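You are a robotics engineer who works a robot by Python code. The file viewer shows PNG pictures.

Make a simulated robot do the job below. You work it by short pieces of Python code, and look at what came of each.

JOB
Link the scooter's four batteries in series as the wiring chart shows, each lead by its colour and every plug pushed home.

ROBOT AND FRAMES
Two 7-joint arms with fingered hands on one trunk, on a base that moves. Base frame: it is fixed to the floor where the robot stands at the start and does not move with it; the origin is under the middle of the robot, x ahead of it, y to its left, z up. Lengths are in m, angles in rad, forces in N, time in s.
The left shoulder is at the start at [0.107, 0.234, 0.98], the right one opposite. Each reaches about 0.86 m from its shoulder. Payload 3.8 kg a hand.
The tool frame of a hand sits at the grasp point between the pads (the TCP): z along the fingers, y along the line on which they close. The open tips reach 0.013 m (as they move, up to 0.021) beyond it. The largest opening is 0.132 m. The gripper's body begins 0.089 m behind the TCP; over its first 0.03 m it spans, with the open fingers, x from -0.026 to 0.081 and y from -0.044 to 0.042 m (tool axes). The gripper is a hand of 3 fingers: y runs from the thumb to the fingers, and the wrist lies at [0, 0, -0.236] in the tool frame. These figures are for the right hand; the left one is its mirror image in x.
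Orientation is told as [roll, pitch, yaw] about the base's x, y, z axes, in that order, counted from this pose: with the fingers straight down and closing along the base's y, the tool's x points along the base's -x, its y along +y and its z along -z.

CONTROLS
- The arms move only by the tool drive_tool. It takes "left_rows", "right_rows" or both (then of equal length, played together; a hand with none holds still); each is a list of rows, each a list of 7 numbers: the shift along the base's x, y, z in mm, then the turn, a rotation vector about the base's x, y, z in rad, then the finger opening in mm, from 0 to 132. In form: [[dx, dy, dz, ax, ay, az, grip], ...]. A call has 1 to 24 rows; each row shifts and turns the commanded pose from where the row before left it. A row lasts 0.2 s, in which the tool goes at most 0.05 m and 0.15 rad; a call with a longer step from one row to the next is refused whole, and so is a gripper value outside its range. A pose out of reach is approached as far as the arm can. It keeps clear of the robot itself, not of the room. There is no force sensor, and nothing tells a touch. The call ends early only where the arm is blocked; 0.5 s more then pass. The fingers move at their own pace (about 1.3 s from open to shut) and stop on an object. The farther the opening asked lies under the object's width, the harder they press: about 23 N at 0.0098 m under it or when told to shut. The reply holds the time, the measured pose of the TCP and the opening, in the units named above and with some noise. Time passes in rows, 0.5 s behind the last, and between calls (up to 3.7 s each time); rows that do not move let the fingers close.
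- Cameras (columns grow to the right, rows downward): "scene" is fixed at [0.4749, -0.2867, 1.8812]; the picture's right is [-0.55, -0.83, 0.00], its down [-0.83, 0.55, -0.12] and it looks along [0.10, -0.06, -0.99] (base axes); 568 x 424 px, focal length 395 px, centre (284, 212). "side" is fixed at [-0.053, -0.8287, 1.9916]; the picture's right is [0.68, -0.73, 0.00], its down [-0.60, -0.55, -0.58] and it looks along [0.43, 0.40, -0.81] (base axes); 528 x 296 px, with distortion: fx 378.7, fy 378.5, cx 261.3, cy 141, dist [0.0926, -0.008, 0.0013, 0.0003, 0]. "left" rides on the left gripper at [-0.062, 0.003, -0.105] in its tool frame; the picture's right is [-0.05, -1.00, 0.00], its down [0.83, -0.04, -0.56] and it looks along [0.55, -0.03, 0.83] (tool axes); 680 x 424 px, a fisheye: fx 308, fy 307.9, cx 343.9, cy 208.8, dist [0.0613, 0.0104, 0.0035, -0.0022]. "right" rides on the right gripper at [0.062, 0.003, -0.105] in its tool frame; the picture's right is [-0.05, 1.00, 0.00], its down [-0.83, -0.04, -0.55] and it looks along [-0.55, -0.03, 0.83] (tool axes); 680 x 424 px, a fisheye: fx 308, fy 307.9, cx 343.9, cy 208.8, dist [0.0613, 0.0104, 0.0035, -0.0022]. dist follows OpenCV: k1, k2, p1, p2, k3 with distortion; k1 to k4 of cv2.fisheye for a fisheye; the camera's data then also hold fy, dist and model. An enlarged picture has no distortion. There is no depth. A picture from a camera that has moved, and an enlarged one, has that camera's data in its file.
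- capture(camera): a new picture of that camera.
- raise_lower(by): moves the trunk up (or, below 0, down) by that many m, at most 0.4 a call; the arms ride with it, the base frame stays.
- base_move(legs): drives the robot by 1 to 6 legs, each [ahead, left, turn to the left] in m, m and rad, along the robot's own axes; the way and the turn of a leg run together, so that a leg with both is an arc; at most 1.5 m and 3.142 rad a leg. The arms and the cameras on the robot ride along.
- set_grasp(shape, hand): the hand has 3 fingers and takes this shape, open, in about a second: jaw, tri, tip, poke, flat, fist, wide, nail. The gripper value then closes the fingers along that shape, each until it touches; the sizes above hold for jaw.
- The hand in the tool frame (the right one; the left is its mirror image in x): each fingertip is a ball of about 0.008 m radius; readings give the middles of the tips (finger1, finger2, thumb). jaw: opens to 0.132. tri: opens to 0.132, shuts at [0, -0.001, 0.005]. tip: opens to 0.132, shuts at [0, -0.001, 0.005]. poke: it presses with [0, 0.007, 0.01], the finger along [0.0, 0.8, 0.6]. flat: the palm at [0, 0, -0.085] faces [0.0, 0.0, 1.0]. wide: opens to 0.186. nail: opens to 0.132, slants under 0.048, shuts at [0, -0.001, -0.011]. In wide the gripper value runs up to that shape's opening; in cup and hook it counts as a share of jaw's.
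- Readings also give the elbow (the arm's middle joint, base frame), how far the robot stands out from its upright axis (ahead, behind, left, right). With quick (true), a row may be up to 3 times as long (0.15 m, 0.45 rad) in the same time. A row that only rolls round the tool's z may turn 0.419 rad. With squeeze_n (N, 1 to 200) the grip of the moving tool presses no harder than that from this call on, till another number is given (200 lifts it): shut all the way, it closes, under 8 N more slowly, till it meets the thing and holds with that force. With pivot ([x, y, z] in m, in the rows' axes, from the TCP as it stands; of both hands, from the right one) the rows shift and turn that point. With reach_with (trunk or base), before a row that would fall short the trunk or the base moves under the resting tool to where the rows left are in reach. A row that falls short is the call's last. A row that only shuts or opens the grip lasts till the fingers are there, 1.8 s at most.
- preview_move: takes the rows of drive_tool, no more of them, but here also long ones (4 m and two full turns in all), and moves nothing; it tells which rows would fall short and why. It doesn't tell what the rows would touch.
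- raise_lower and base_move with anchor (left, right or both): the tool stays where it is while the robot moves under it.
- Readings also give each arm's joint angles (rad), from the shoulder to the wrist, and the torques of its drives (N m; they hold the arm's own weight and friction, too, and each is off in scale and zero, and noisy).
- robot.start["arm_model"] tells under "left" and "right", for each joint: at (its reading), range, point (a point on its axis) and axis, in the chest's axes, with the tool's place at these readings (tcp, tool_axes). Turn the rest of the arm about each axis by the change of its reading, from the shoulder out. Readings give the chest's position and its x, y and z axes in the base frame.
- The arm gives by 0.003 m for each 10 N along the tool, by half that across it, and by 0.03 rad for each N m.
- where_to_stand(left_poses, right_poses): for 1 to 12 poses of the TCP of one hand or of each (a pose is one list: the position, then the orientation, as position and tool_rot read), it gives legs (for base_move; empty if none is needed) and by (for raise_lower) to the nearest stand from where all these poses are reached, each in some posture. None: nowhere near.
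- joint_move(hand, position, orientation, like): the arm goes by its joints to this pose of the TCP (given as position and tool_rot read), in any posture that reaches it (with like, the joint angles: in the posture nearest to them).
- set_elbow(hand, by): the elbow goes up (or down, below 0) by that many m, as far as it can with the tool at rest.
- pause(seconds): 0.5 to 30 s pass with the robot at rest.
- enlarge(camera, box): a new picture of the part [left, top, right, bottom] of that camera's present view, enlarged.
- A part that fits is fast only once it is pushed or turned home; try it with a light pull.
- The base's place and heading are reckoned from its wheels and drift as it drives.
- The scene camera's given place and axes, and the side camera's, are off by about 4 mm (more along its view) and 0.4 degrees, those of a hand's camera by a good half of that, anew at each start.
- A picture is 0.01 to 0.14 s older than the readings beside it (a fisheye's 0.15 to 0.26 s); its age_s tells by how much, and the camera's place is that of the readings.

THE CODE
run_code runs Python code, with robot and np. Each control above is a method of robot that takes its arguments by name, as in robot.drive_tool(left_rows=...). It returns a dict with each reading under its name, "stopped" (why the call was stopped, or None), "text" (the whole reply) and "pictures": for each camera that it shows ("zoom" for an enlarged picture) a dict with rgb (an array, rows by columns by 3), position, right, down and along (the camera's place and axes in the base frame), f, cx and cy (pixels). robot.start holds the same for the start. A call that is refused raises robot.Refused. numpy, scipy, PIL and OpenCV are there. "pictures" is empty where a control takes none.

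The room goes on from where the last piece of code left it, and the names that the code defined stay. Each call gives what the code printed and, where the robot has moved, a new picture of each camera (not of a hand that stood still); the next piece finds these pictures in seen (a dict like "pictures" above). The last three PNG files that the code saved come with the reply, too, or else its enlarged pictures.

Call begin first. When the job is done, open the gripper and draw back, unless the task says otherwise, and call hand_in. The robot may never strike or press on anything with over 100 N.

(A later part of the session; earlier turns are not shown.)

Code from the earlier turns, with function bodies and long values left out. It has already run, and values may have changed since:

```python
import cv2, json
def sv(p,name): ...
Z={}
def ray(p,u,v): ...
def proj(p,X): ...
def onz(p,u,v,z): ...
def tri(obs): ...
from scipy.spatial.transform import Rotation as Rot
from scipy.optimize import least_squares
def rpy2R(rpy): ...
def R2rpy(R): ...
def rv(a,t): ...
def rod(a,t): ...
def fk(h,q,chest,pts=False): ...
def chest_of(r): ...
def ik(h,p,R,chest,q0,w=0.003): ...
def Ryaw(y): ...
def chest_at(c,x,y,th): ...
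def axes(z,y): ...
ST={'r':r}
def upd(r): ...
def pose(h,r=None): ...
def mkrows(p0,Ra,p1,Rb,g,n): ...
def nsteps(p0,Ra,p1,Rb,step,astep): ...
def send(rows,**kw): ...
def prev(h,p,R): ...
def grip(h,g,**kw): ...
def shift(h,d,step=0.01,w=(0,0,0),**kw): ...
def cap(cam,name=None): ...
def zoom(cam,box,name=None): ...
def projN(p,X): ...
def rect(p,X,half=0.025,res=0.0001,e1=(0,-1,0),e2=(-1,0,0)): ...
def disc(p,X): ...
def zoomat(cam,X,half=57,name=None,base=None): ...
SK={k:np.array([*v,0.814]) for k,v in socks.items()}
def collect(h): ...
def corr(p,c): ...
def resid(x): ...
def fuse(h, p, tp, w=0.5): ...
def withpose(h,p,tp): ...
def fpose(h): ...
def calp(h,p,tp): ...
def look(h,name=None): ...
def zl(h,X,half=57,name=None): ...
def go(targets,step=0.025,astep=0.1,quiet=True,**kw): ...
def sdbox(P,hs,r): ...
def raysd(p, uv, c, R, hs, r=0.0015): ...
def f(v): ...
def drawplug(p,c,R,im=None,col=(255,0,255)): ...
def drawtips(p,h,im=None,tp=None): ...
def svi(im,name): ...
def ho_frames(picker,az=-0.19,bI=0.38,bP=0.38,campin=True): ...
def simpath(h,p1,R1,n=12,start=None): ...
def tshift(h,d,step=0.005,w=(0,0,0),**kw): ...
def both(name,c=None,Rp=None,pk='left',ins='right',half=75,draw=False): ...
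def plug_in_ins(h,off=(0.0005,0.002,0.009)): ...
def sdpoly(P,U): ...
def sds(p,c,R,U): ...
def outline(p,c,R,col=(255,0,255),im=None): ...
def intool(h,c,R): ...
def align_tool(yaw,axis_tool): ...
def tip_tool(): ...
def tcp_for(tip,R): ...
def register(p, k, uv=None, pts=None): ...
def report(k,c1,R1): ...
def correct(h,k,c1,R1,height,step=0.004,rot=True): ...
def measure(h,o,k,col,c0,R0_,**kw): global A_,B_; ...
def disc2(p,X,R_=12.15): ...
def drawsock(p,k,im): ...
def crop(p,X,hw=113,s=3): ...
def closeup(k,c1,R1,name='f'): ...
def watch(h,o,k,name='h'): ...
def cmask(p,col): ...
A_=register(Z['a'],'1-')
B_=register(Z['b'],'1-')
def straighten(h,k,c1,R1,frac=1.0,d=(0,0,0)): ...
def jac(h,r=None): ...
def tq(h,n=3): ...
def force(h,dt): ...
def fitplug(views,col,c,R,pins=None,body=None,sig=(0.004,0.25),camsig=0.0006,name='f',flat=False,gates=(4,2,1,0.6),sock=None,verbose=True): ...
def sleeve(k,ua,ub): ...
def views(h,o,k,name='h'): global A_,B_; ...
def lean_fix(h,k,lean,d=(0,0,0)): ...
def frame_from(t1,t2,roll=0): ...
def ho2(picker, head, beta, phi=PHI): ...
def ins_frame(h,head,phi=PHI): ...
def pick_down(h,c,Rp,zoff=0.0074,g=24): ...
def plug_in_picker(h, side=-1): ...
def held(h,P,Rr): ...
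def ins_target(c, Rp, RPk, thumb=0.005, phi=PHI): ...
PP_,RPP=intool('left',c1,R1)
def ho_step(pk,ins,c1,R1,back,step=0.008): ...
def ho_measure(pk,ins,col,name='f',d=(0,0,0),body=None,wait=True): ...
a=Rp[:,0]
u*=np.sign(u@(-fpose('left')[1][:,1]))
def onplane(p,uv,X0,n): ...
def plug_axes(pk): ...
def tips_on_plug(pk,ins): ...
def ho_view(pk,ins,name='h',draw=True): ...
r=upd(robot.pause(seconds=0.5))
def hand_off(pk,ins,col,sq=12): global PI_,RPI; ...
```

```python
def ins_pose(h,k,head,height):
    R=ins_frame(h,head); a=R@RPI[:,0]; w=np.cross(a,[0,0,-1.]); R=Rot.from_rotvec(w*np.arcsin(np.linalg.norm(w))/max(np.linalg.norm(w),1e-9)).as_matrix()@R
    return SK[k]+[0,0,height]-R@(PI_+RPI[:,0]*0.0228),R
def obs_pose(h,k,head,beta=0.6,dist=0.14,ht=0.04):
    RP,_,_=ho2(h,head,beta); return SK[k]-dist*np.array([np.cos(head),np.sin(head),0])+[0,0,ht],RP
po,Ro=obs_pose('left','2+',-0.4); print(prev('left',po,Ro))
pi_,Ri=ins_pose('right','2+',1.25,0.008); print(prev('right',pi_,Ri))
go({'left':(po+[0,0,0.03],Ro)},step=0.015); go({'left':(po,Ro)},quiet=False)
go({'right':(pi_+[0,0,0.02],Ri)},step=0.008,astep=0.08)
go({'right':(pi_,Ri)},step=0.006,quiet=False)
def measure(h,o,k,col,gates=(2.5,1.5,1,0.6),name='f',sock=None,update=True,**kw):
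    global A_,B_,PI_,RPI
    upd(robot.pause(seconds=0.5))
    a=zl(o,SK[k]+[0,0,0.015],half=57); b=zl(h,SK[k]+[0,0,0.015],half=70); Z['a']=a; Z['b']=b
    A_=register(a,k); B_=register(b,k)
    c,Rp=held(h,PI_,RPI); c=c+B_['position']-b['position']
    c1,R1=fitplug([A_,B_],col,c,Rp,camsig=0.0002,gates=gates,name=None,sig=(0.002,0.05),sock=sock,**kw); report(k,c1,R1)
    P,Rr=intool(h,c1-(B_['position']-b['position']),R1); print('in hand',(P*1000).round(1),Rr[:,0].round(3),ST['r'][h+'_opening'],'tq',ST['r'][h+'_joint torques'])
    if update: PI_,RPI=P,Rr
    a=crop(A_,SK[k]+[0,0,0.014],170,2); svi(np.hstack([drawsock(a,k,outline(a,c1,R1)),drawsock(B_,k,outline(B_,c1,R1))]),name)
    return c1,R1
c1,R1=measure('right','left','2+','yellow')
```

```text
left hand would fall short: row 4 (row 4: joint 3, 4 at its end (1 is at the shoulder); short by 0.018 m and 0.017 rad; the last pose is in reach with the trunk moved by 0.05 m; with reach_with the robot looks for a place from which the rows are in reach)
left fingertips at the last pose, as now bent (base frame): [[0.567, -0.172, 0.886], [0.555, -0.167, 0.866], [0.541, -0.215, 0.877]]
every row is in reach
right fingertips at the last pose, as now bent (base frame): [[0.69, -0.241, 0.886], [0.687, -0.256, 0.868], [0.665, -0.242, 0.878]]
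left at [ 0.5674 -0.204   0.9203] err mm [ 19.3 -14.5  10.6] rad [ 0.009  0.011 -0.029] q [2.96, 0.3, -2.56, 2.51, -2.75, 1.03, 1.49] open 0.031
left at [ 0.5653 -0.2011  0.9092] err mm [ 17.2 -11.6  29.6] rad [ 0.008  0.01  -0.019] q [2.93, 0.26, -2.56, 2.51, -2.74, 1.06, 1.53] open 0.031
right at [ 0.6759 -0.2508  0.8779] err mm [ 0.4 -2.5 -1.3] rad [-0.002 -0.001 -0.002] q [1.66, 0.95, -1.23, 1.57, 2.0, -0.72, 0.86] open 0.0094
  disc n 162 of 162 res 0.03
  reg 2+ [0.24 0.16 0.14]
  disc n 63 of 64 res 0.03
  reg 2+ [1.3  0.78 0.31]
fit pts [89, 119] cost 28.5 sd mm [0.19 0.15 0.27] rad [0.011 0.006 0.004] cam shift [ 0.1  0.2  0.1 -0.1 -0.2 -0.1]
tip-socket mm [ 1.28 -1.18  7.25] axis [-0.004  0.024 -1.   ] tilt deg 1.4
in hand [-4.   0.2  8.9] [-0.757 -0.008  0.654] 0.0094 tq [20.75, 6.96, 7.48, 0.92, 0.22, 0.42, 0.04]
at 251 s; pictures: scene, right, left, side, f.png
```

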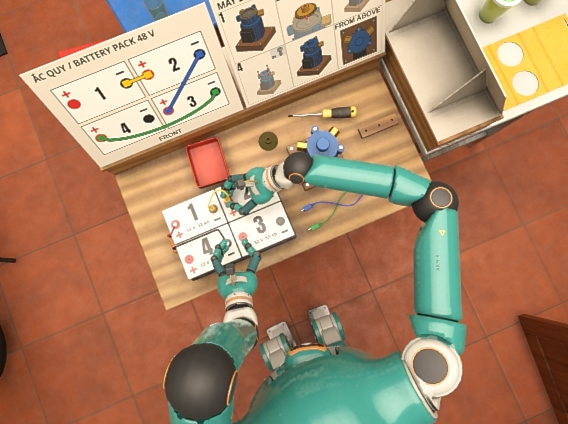

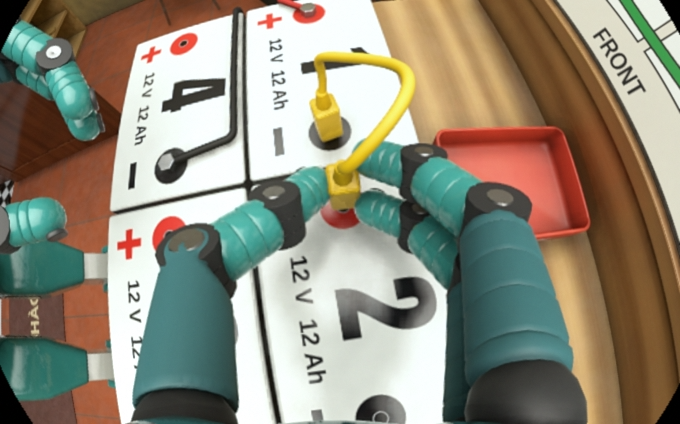

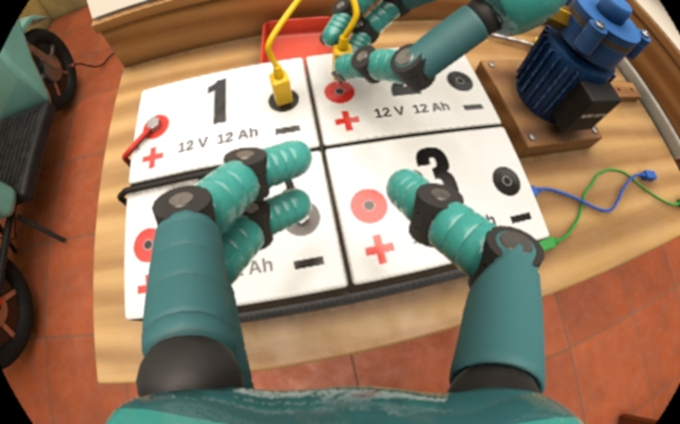

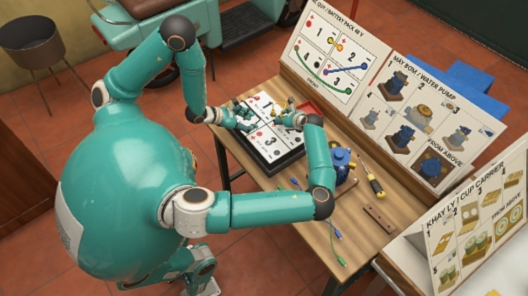

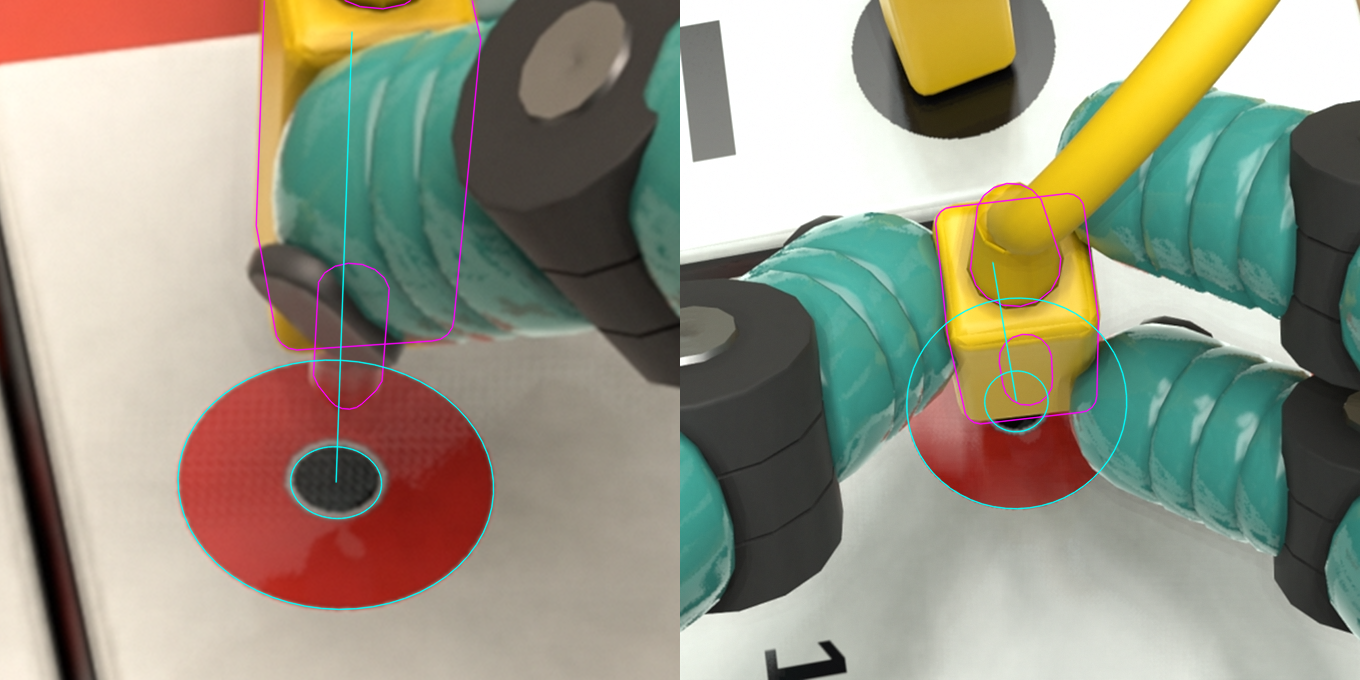

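```python
correct('right','2+',c1,R1,0.002,step=0.002)
c1,R1=measure('right','left','2+','yellow')
```

```text
disc n 136 of 138 res 0.04
  reg 2+ [0.21 0.12 0.13]
  disc n 65 of 66 res 0.03
  reg 2+ [1.08 0.31 0.17]
fit pts [76, 118] cost 25.7 sd mm [0.19 0.16 0.28] rad [0.011 0.007 0.005] cam shift [ 0.2  0.2  0.1 -0.2 -0.2 -0.1]
tip-socket mm [-0.55 -0.4   2.54] axis [-0.012  0.001 -1.   ] tilt deg 0.7
in hand [-4.1  0.1  9.1] [-0.762 -0.013  0.647] 0.0094 tq [19.9, 6.93, 7.65, 0.66, 0.24, 0.43, 0.1]
at 252 s; pictures: scene, right, side, f.png
```

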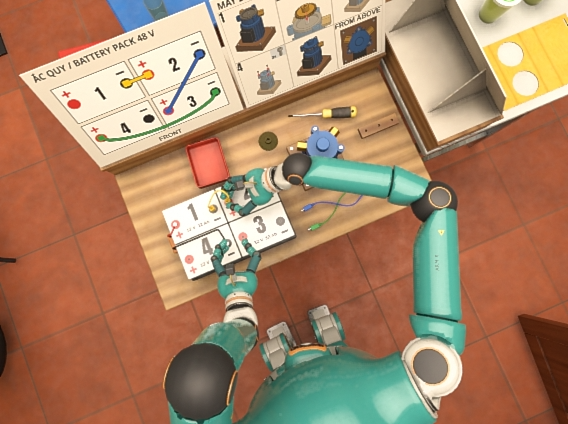

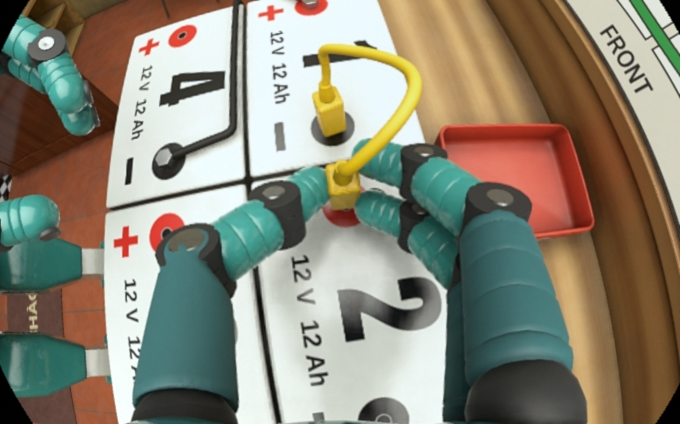

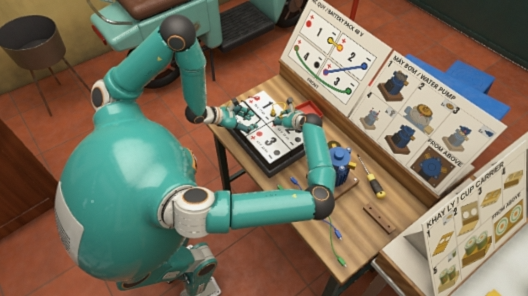

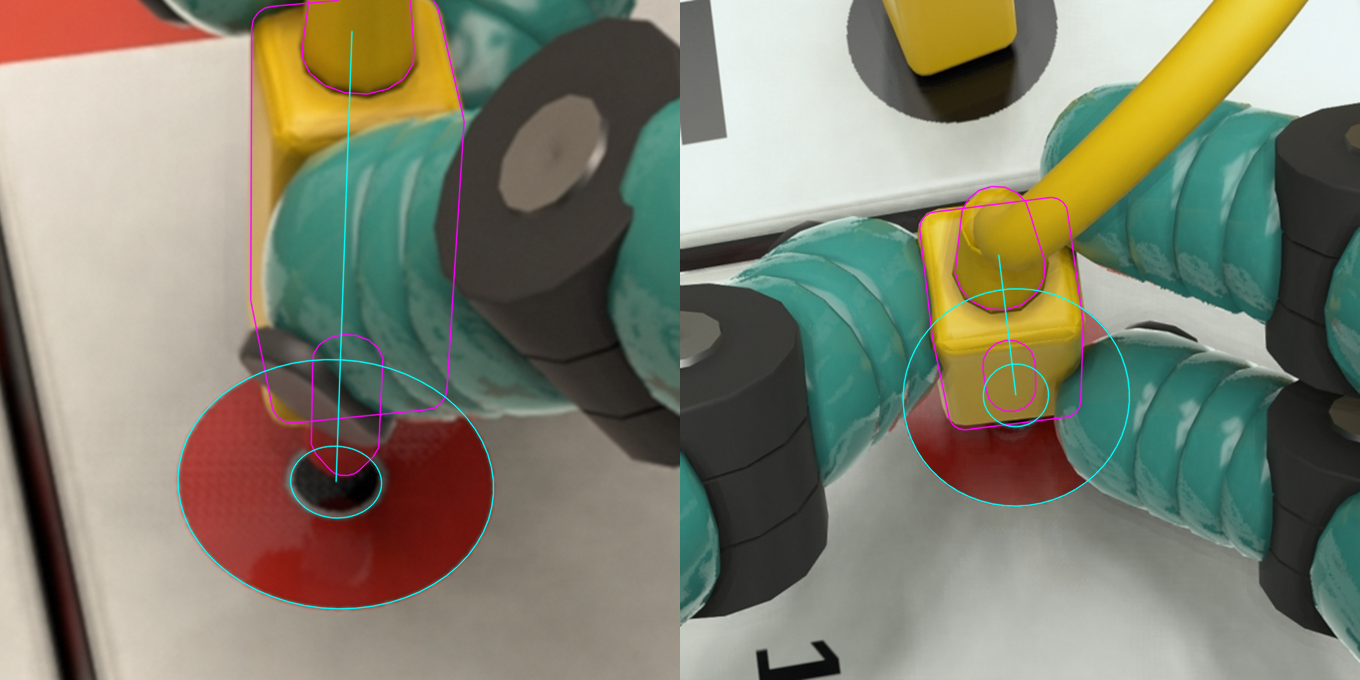

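```python
shift('right',[0.0005,0.0003,0],squeeze_n=20)
shift('right',[0,0,-0.0065],step=0.0015)
c1,R1=measure('right','left','2+','yellow',name='f0')
shift('right',[0,0,-0.005],step=0.001)
c1,R1=measure('right','left','2+','yellow',sock='2+'); print(ST['r']['right_fingertips'])
```

```text
disc n 119 of 126 res 0.04
  reg 2+ [0.12 0.1  0.06]
  disc n 44 of 45 res 0.05
  reg 2+ [ 1.08 -0.3  -0.01]
fit pts [102, 63] cost 24.5 sd mm [0.2  0.15 0.29] rad [0.013 0.01  0.004] cam shift [ 0.2  0.1  0.1 -0.2 -0.1 -0.1]
tip-socket mm [-1.72  4.44 -0.23] axis [-0.103  0.131 -0.986] tilt deg 9.6
in hand [-3.2 -0.1 10.2] [-0.692 -0.142  0.707] 0.0092 tq [16.67, 5.97, 5.16, 0.96, 0.02, -0.19, 0.08]
  disc n 120 of 125 res 0.04
  reg 2+ [-0.15  0.99 -0.5 ]
  disc n 45 of 46 res 0.05
  reg 2+ [0.61 0.35 0.15]
fit pts [107, 60] cost 87.2 sd mm [0.16 0.14 0.27] rad [0.017 0.007 0.007] cam shift [ 0.2 -0.2  0.2 -0.2 -0.4 -0.2]
tip-socket mm [ 0.03  1.   -1.01] axis [-0.073  0.048 -0.996] tilt deg 5.0
in hand [-3.9  0.8  9.2] [-0.748 -0.091  0.658] 0.0095 tq [12.81, 4.94, 2.44, 0.4, -0.31, -0.85, -0.04]
[[0.0122, 0.0121, 0.0054], [-0.0124, 0.0084, 0.0029], [-0.0003, -0.0105, 0.0034]]
at 256 s; pictures: scene, right, side, f0.png, f.png
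```

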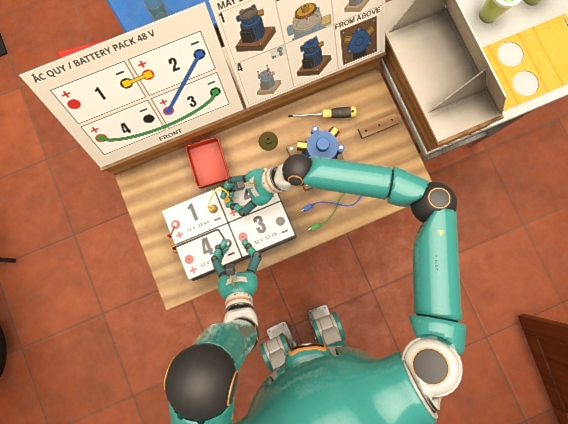

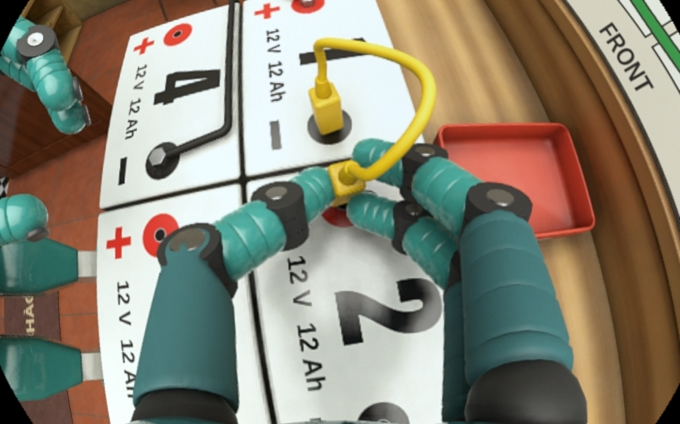

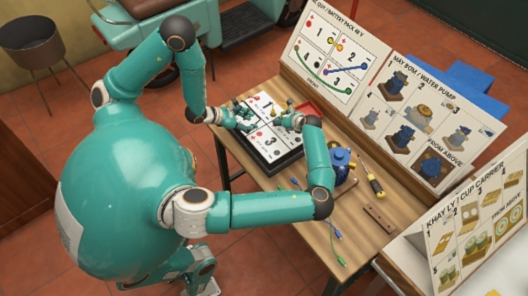

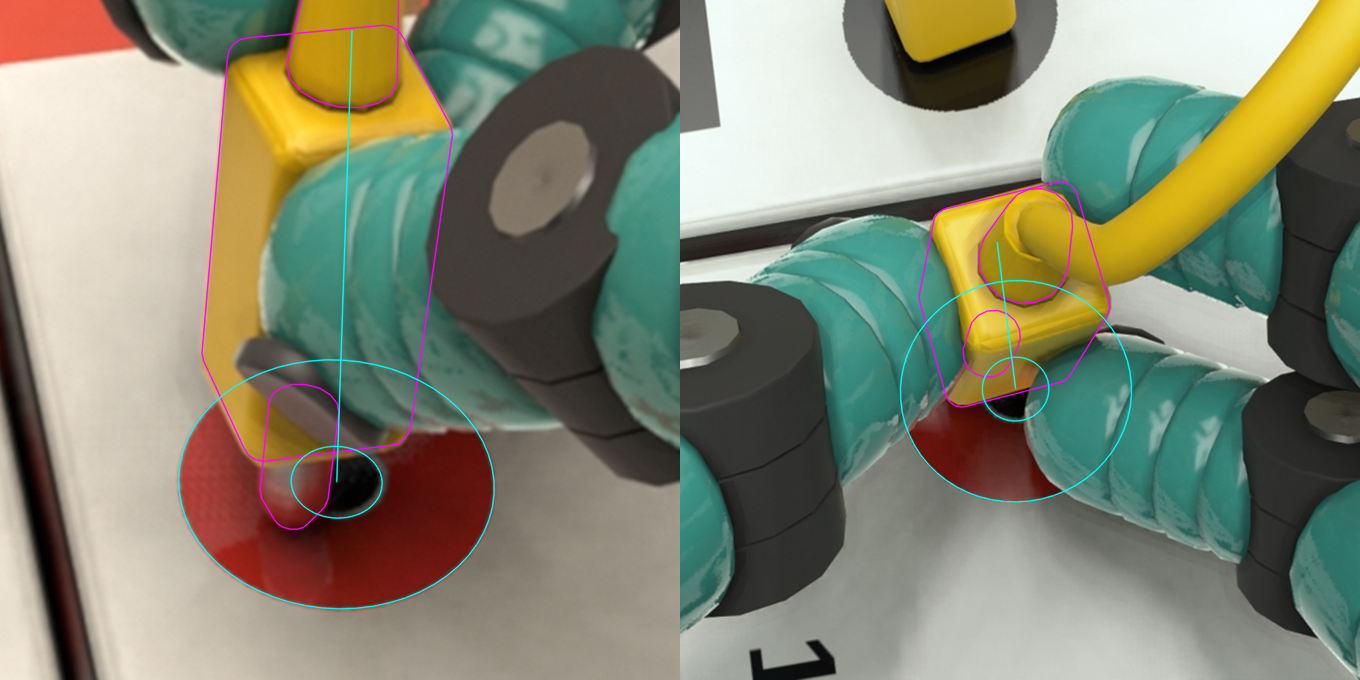

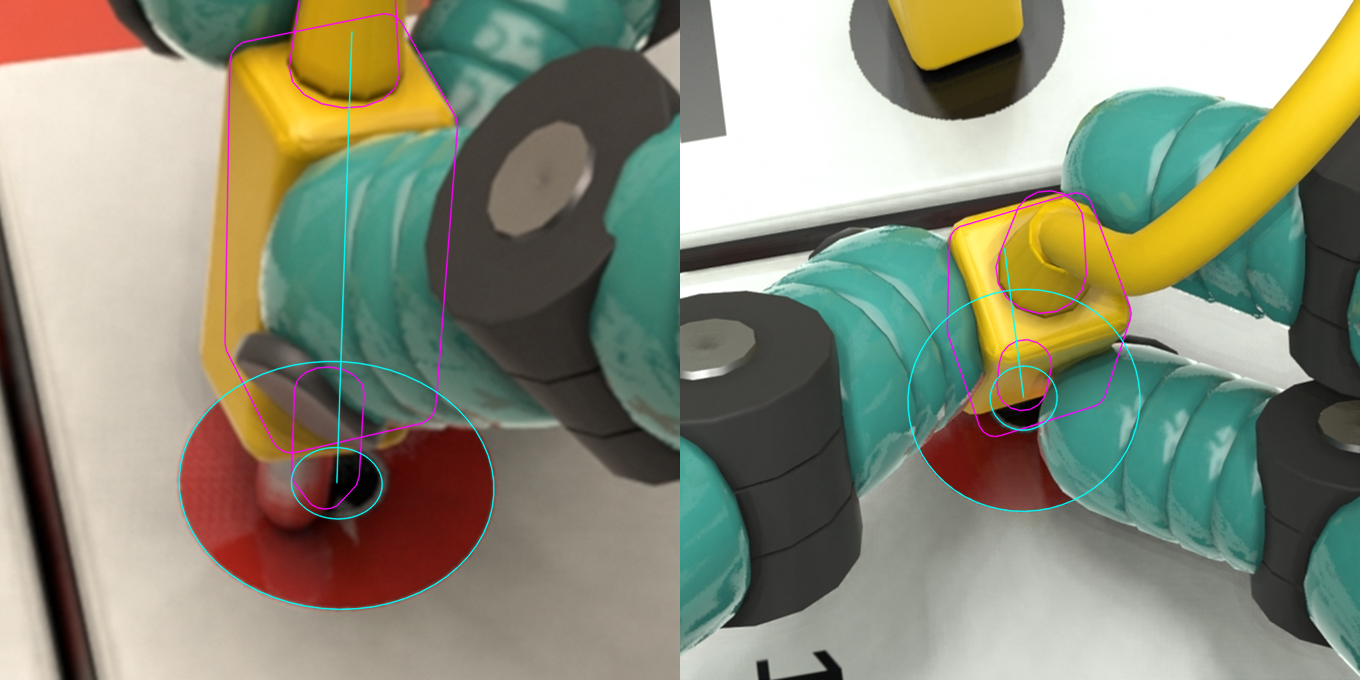

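```python
shift('right',[0,0,0.013],step=0.003)
PI_=np.array([-0.0032,-0.0001,0.0102]); RPI=RPI@np.eye(3)
a0=np.array([-0.692,-0.142,0.707]); a0/=np.linalg.norm(a0); wv=np.cross(RPI[:,0],a0); RPI=Rot.from_rotvec(wv).as_matrix()@RPI
c1,R1=measure('right','left','2+','yellow',gates=(3,2,1,0.6)); print(ST['r']['right_fingertips'])
```

```text
disc n 135 of 138 res 0.04
  reg 2+ [ 0.08  0.45 -0.1 ]
  disc n 52 of 55 res 0.04
  reg 2+ [0.9  0.23 0.13]
fit pts [101, 66] cost 28.6 sd mm [0.28 0.15 0.34] rad [0.017 0.015 0.005] cam shift [-0. -0. -0.  0.  0.  0.]
tip-socket mm [-4.84  5.86  5.  ] axis [-0.155  0.168 -0.974] tilt deg 13.2
in hand [-2.5 -0.6  9.4] [-0.667 -0.202  0.717] 0.0087 tq [20.2, 7.26, 8.19, 1.34, 0.24, 0.41, 0.12]
[[0.0122, 0.0121, 0.0054], [-0.0119, 0.0087, 0.0041], [-0.0003, -0.0105, 0.0034]]
at 258 s; pictures: scene, right, side, f.png
```

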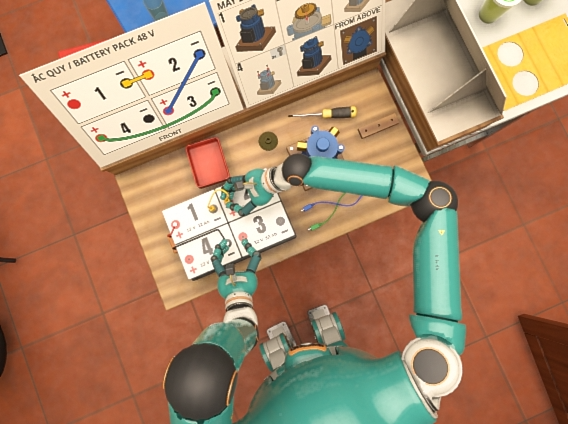

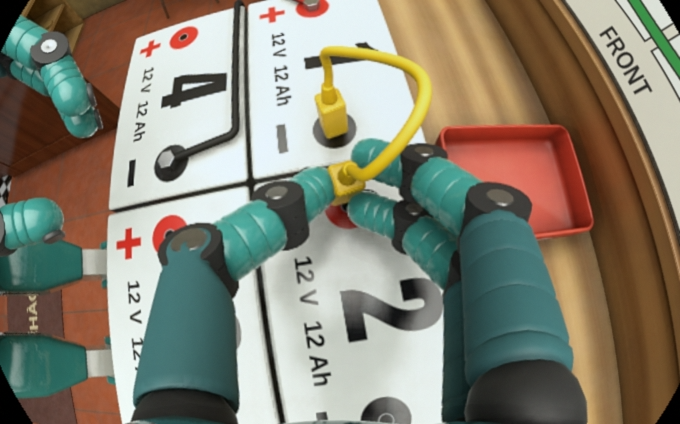

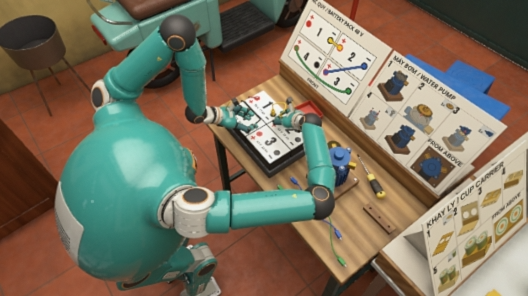

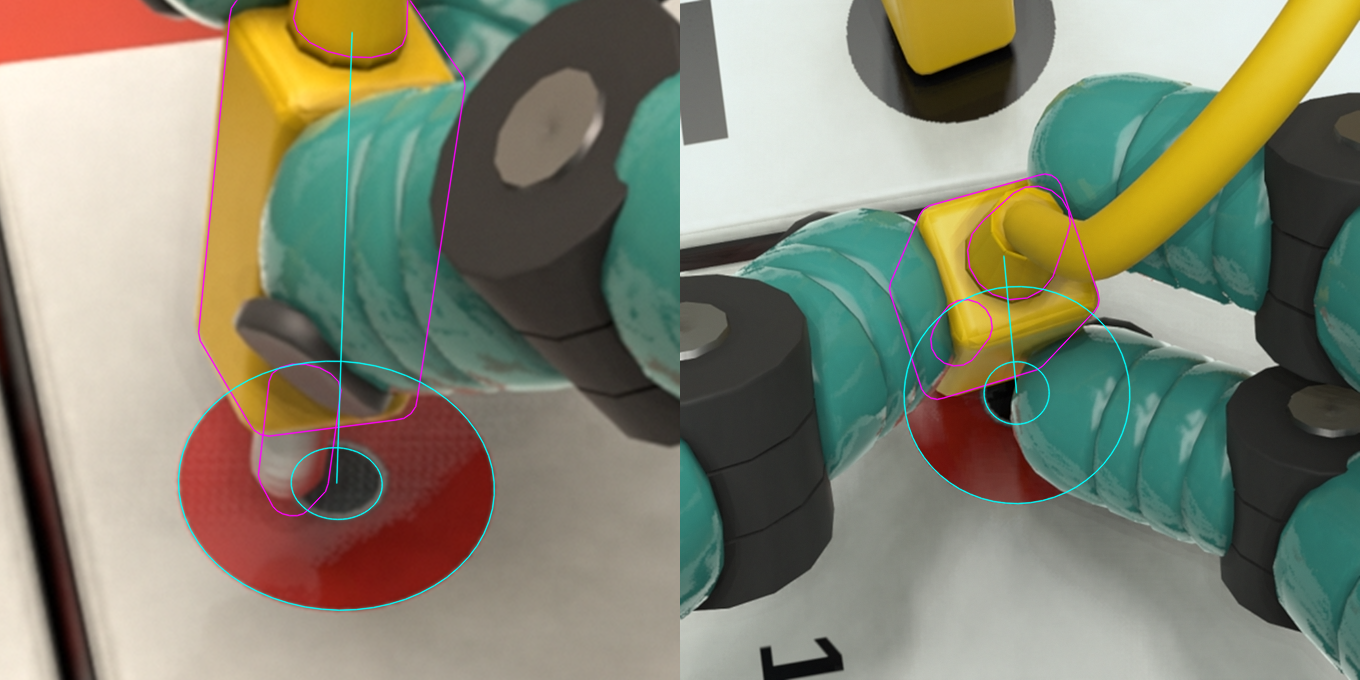

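```python
def refit(h,k,col,c1,R1,name='f',**kw):
    global PI_,RPI
    a=crop(A_,SK[k]+[0,0,0.014],170,2)
    def cv(d):
        if d is None: return None
        d=dict(d)
        if 0 in d: d[0]=[((u-a['cx'])/2+A_['cx'],(v-a['cy'])/2+A_['cy']) for u,v in d[0]]
        if 1 in d: d[1]=[(u-680,v) for u,v in d[1]]
        return d
    kw['pins']=cv(kw.get('pins')); kw['body']=cv(kw.get('body')); kw.setdefault('gates',(1.5,1,0.6)); kw.setdefault('sig',(0.003,0.15))
    c1,R1=fitplug([A_,B_],col,c1,R1,camsig=0.0002,name=None,**kw); report(k,c1,R1)
    PI_,RPI=intool(h,c1-(B_['position']-Z['b']['position']),R1); print('in hand',(PI_*1000).round(1),RPI[:,0].round(3))
    svi(np.hstack([drawsock(a,k,outline(a,c1,R1)),drawsock(B_,k,outline(B_,c1,R1))]),name); return c1,R1
c1,R1=refit('right','2+','yellow',c1,R1,pins={0:[(251,440),(251,465),(283,499),(320,450)]},body={0:[(207,200),(199,330),(240,422),(300,428),(260,8),(440,60)],1:[(925,212),(1000,188),(1097,295),(940,392)]})
```

```text
fit pts [104, 60] cost 40.0 sd mm [0.18 0.15 0.26] rad [0.01  0.005 0.003] cam shift [-0.   0.1  0.1  0.  -0.1 -0.1]
tip-socket mm [-1.94  5.45  3.51] axis [-0.072  0.151 -0.986] tilt deg 9.7
in hand [-3.2  0.4 10.4] [-0.67  -0.119  0.733]
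at 258 s; pictures: f.png
```

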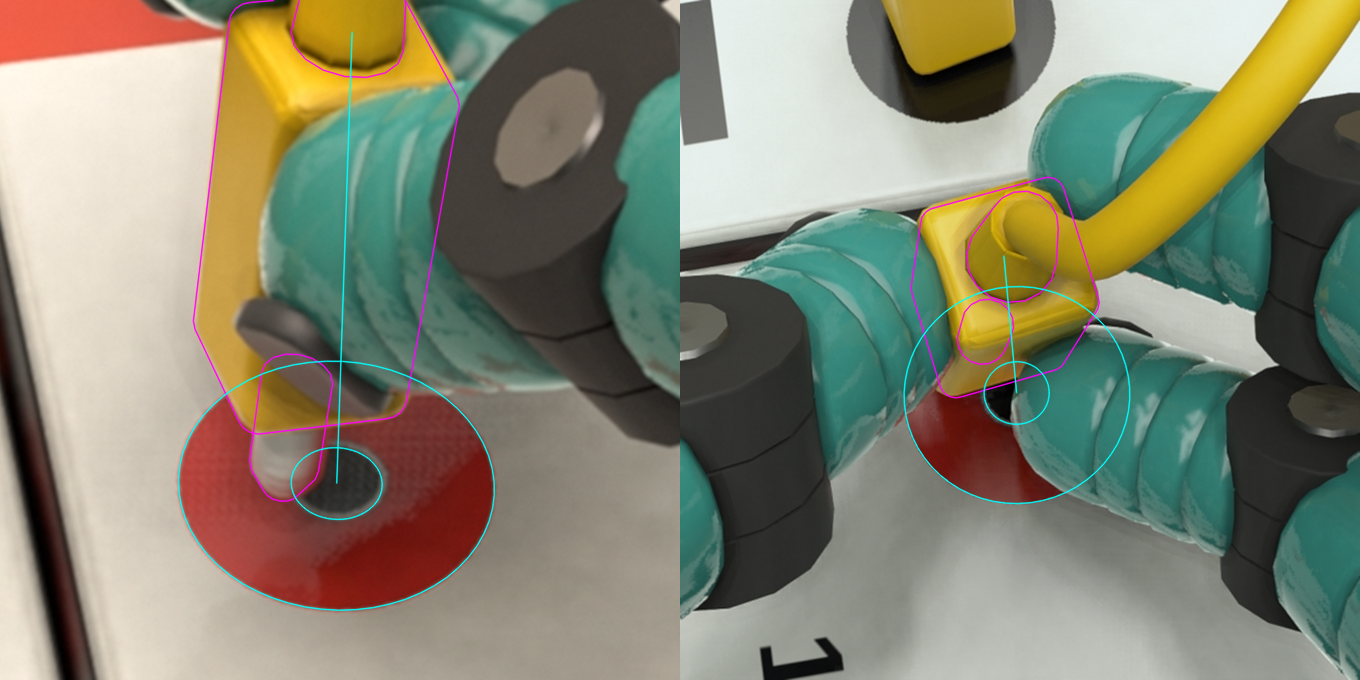

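```python
correct('right','2+',c1,R1,0.003,step=0.002)
c1,R1=measure('right','left','2+','yellow',gates=(1.5,1,0.6)); print(ST['r']['right_fingertips'])
```

```text
disc n 150 of 150 res 0.04
  reg 2+ [ 0.23  0.58 -0.02]
  disc n 34 of 36 res 0.03
  reg 2+ [0.56 0.02 0.07]
fit pts [87, 62] cost 14.5 sd mm [0.29 0.15 0.4 ] rad [0.013 0.016 0.005] cam shift [ 0.  0. -0.  0. -0.  0.]
tip-socket mm [-1.57  0.16  4.26] axis [-0.087  0.03  -0.996] tilt deg 5.3
in hand [-2.9 -0.3 10.4] [-0.659 -0.208  0.723] 0.0083 tq [19.75, 6.32, 7.96, 0.34, 0.15, 0.55, 0.06]
[[0.0122, 0.0121, 0.0054], [-0.0119, 0.0087, 0.0041], [-0.0003, -0.0105, 0.0034]]
at 259 s; pictures: scene, right, side, f.png
```

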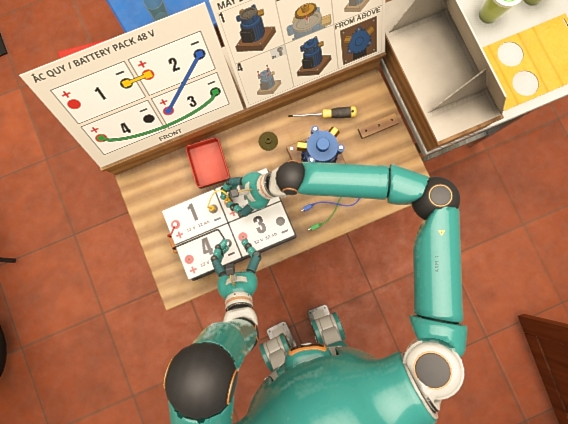

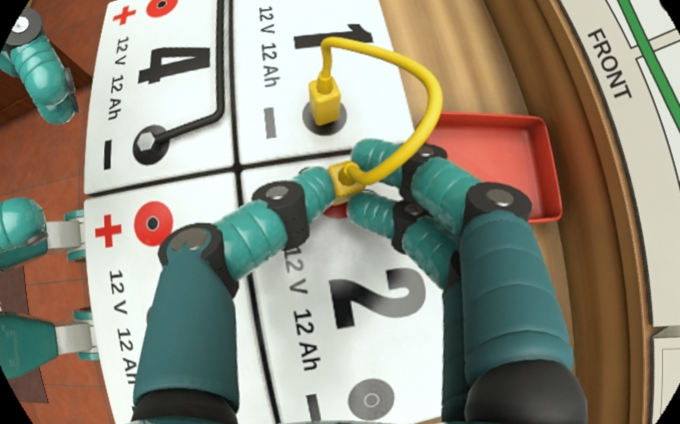

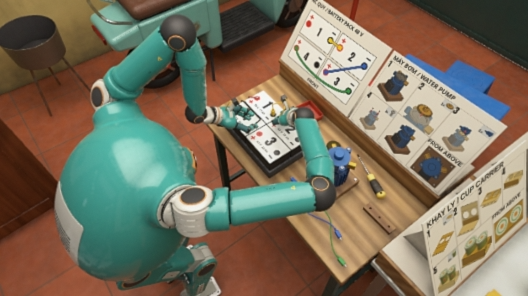

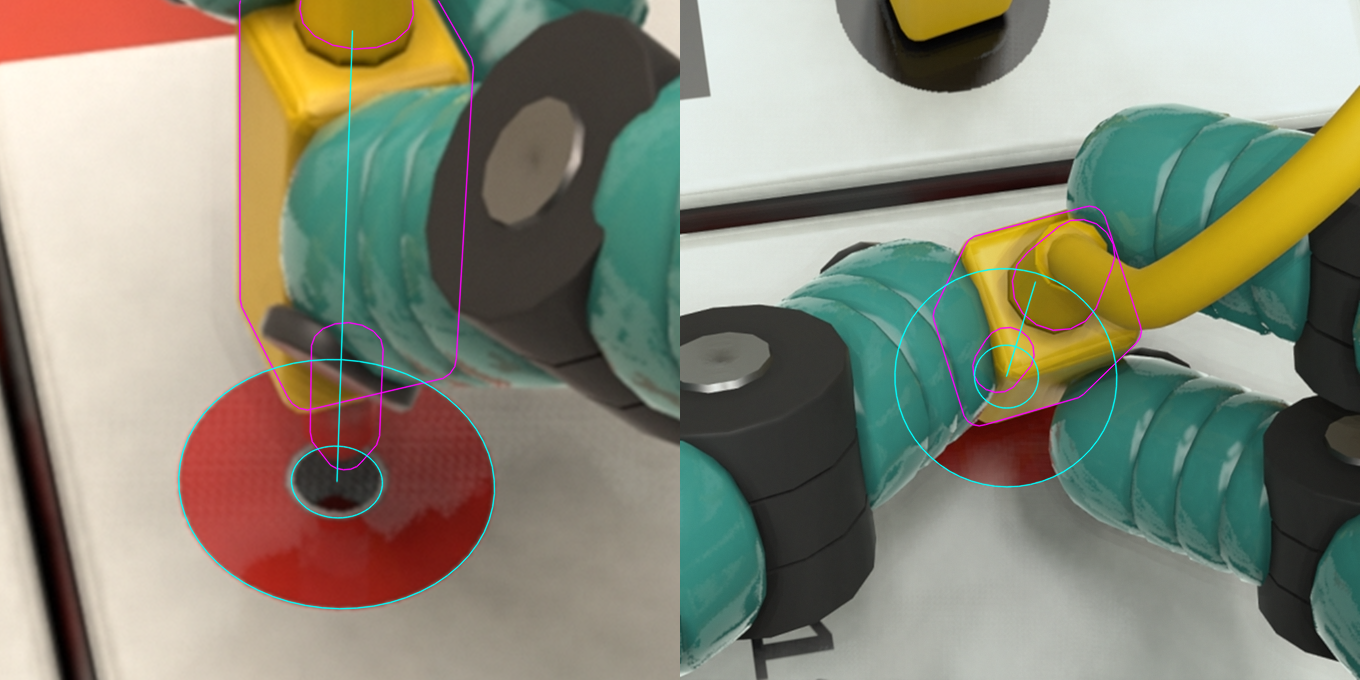

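```python
import re,inspect
def fitplug(views,col,c,R,pins=None,body=None,rel=None,sig=(0.004,0.25),camsig=0.0006,name='f',flat=False,gates=(4,2,1,0.6),sock=None,verbose=True):
    D=[]
    for p in views:
        m,occ=cmask(p,col); cs,_=cv2.findContours(m,cv2.RETR_EXTERNAL,cv2.CHAIN_APPROX_NONE)
        U=np.vstack([q[:,0] for q in cs])[::4] if len(cs) else np.zeros((0,2),int); U=U[(U>2).all(1)&(U[:,0]<m.shape[1]-3)&(U[:,1]<m.shape[0]-3)]
        near=cv2.blur(occ.astype('float32'),(13,13))[U[:,1],U[:,0]]>0.08
        D.append((U+0.5,near))
    n=len(views); c0,R0_=np.array(c,float),R.copy(); v=np.zeros(6+3*n)
    def un(v): return c0+v[:3]*0.001,R0_@Rot.from_rotvec(v[3:6]*0.05).as_matrix(),[dict(p,position=p['position']+v[6+3*i:9+3*i]*0.001) for i,p in enumerate(views)]
    cs_=np.repeat(np.broadcast_to(camsig,(n,)),3)
    for gi,gate in enumerate(gates):
        cc,RR,PP=un(v); sel=[]
        for p,(U,near) in zip(PP,D):
            b,rl,pn=sds(p,cc,RR,U); d=np.minimum(b,rl); k=p['f']/((cc-p['position'])@p['along'])/1000
            far=np.linalg.norm(U-projN(p,cc-RR[:,0]*0.026),axis=1)>3.5*k
            sel.append((abs(d)<gate)&((pn>0.5)|(d>-0.3))&far&~(near&(d<-max(0.3*gate,0.4))))
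        def f(v):
            cc,RR,PP=un(v); out=[]
            for i,(p,(U,near),s_) in enumerate(zip(PP,D,sel)):
                if s_.sum():
                    b,rl,pn=sds(p,cc,RR,U[s_]); d=np.minimum(b,rl)+0.03; sc=np.where(near[s_]&(d<0),0.15,gate*0.4)
                    d=np.sign(d)*sc*np.sqrt(np.log1p((d/sc)**2)); out.append(d/0.3*np.where(near[s_]&(d<0),0.6,1))
                for j,E_ in ((2,pins),(0,body),(1,rel)):
                    if E_ and E_.get(i) is not None: out.append(sds(p,cc,RR,np.array(E_[i],float))[j]/0.1)
            out+=[v[:3]*0.001/sig[0],v[3:6]*0.05/sig[1],v[6:]*0.001/cs_]
            if flat is not False: out+=[[(cc[2]-flat)/0.0002,RR[2,0]/0.01,RR[2,1]/0.01]]
            if sock is not None:
                X=cc+RR[:,0]*(SK[sock][2]-0.001-cc[2])/RR[2,0]; out.append((X-SK[sock])[:2]/0.00025)
            return np.concatenate(out)
        s_=least_squares(f,v,x_scale=1.0,max_nfev=25); v=s_.x
    cc,RR,PP=un(v); ims=[]
    for p,(U,near),s1 in zip(PP,D,sel):
        im=outline(p,cc,RR)
        for u in U[s1]: cv2.circle(im,tuple(u.astype(int).tolist()),1,(0,0,0),-1)
        ims.append(im)
    if name: svi(np.hstack(ims),name)
    sd=np.sqrt(np.diag(np.linalg.inv(s_.jac.T@s_.jac)))
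    if verbose: print('fit pts',[int(s1.sum()) for s1 in sel],'cost',round(s_.cost,1),'sd mm',sd[:3].round(2),'rad',(sd[3:6]*0.05).round(3),'cam shift',v[6:].round(1))
    return cc,RR
def refit(h,k,col,c1,R1,name='f',**kw):
    global PI_,RPI
    a=crop(A_,SK[k]+[0,0,0.014],170,2)
    def cv(d):
        if d is None: return None
        d=dict(d)
        if 0 in d: d[0]=[((u-a['cx'])/2+A_['cx'],(v-a['cy'])/2+A_['cy']) for u,v in d[0]]
        if 1 in d: d[1]=[(u-680,v) for u,v in d[1]]
        return d
    for key in ('pins','body','rel'): kw[key]=cv(kw.get(key))
    kw.setdefault('gates',(1.5,1,0.6)); kw.setdefault('sig',(0.003,0.15))
    c1,R1=fitplug([A_,B_],col,c1,R1,camsig=0.0002,name=None,**kw); report(k,c1,R1)
    PI_,RPI=intool(h,c1-(B_['position']-Z['b']['position']),R1); print('in hand',(PI_*1000).round(1),RPI[:,0].round(3))
    svi(np.hstack([drawsock(A_,k,outline(A_,c1,R1)),drawsock(B_,k,outline(B_,c1,R1))]),name); return c1,R1
c1,R1=refit('right','2+','yellow',c1,R1,rel={0:[(355,62),(318,52),(392,52)],1:[(1058,328),(1014,290),(1030,318)]},body={0:[(300,414),(330,408)],1:[(980,422),(1010,414)]})
```

```text
fit pts [92, 61] cost 19.5 sd mm [0.2  0.15 0.28] rad [0.013 0.005 0.003] cam shift [ 0.1  0.2  0.  -0.1 -0.2 -0. ]
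tip-socket mm [-0.62  0.06  3.22] axis [-0.065  0.024 -0.998] tilt deg 4.0
in hand [-3.5 -0.  11.3] [-0.661 -0.186  0.727]
at 259 s; pictures: f.png
```

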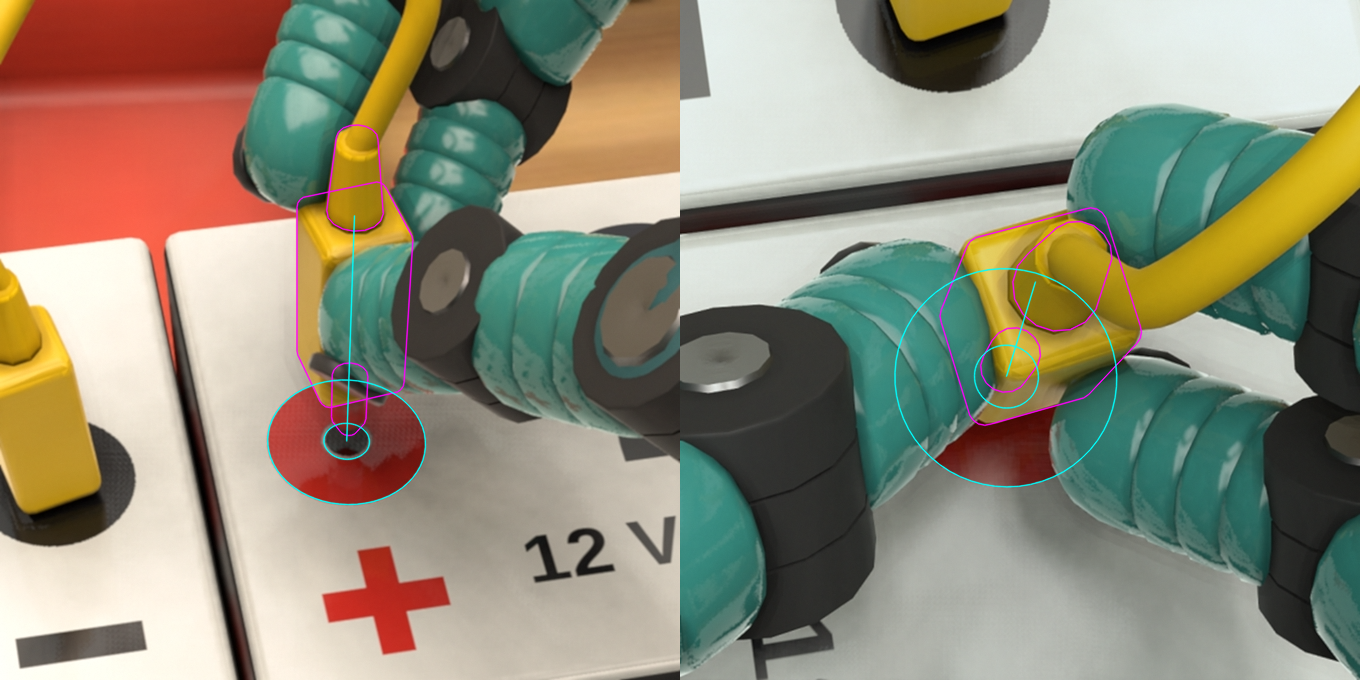

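```python
correct('right','2+',c1,R1,0.0015,step=0.002)
shift('right',[0,0,-0.005],step=0.001)
def measure(h,o,k,col,gates=(1.5,1,0.6),name='f',sock=None,update=True,sig=(0.001,0.02),**kw):
    global A_,B_,PI_,RPI
    upd(robot.pause(seconds=0.5))
    a=zl(o,SK[k]+[0,0,0.015],half=57); b=zl(h,SK[k]+[0,0,0.015],half=70); Z['a']=a; Z['b']=b
    A_=register(a,k)
    try: B_=register(b,k)
    except Exception as e: print('no disc in own view'); B_=b
    c,Rp=held(h,PI_,RPI); c=c+B_['position']-b['position']
    c1,R1=fitplug([A_,B_],col,c,Rp,camsig=0.0003,gates=gates,name=None,sig=sig,sock=sock,**kw); report(k,c1,R1)
    P,Rr=intool(h,c1-(B_['position']-b['position']),R1); print('in hand',(P*1000).round(1),Rr[:,0].round(3),ST['r'][h+'_opening'],'tq',ST['r'][h+'_joint torques'],'tcp',fpose(h)[0]); print(ST['r'][h+'_fingertips'])
    if update: PI_,RPI=P,Rr
    a=crop(A_,SK[k]+[0,0,0.014],170,2); svi(np.hstack([drawsock(a,k,outline(a,c1,R1)),drawsock(B_,k,outline(B_,c1,R1))]),name)
    return c1,R1
c1,R1=measure('right','left','2+','yellow')
```

```text
disc n 123 of 127 res 0.04
  reg 2+ [-0.11 -0.06 -0.07]
  disc n 31 of 31 res 0.03
  reg 2+ [ 1.2  -1.09  0.08]
fit pts [96, 54] cost 19.8 sd mm [0.31 0.22 0.41] rad [0.011 0.011 0.004] cam shift [ 0.2  0.1  0.1 -0.3 -0.1  0. ]
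tip-socket mm [ 0.52 -0.18 -2.57] axis [-0.058 -0.024 -0.998] tilt deg 3.6
in hand [-4.2  1.  12.2] [-0.683 -0.239  0.69 ] 0.0067 tq [16.73, 5.02, 5.38, 1.81, 0.28, -0.18, 0.06] tcp [ 0.673  -0.2465  0.8712]
[[0.0122, 0.0121, 0.0054], [-0.0123, 0.0102, 0.0045], [-0.0001, -0.0085, 0.0022]]
at 262 s; pictures: scene, right, side, f.png
```

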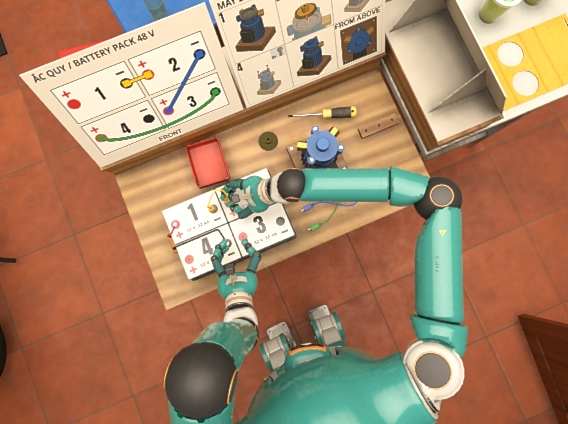

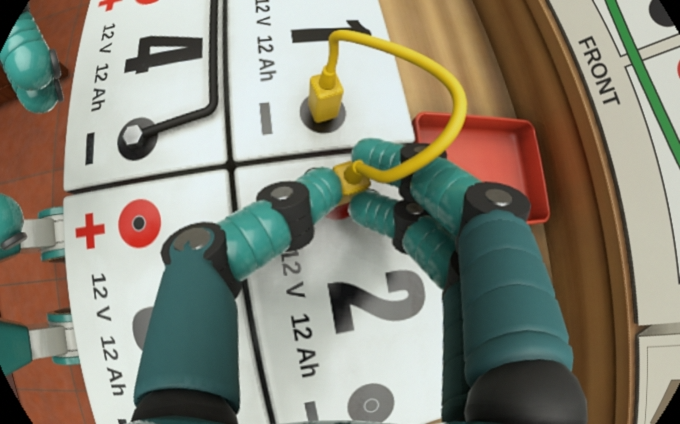

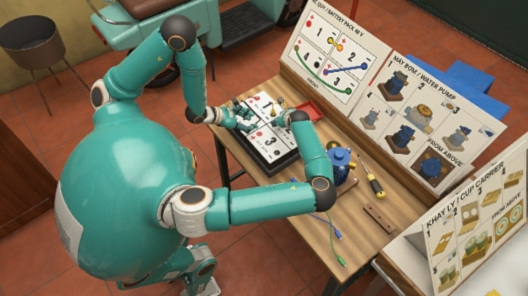

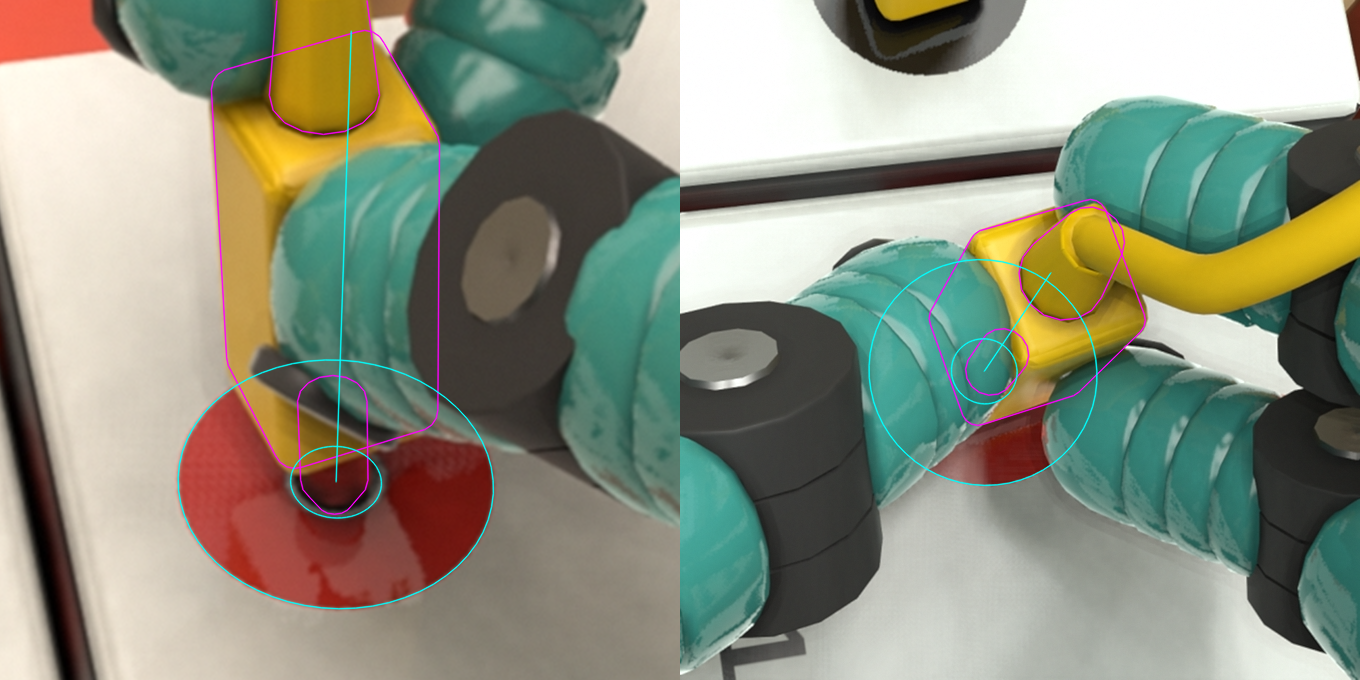

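```python
grip('right',0,squeeze_n=14)
lean_fix('right','2+',(0.075,0.025))
shift('right',[0,0,-0.006],step=0.0015)
c1,R1=measure('right','left','2+','yellow',gates=(2.5,1.5,1,0.6),sig=(0.002,0.04),sock='2+')
```

```text
disc n 107 of 108 res 0.04
  reg 2+ [-0.11 -0.12 -0.05]
  disc n 24 of 24 res 0.03
  reg 2+ [1.02 0.35 0.35]
fit pts [90, 62] cost 9.3 sd mm [0.21 0.17 0.38] rad [0.012 0.009 0.004] cam shift [-0.1  0.2 -0.1  0.  -0.1  0.1]
tip-socket mm [-0.09 -0.1  -5.05] axis [-0.033 -0.001 -0.999] tilt deg 1.9
in hand [-3.9  1.  11.7] [-0.688 -0.288  0.666] 0.006 tq [12.84, 4.75, 2.43, 1.02, 0.13, -1.01, 0.07] tcp [ 0.6713 -0.2486  0.8673]
[[0.0129, 0.0119, 0.0059], [-0.0123, 0.0102, 0.0045], [-0.0003, -0.0082, 0.0013]]
at 266 s; pictures: scene, right, side, f.png
```

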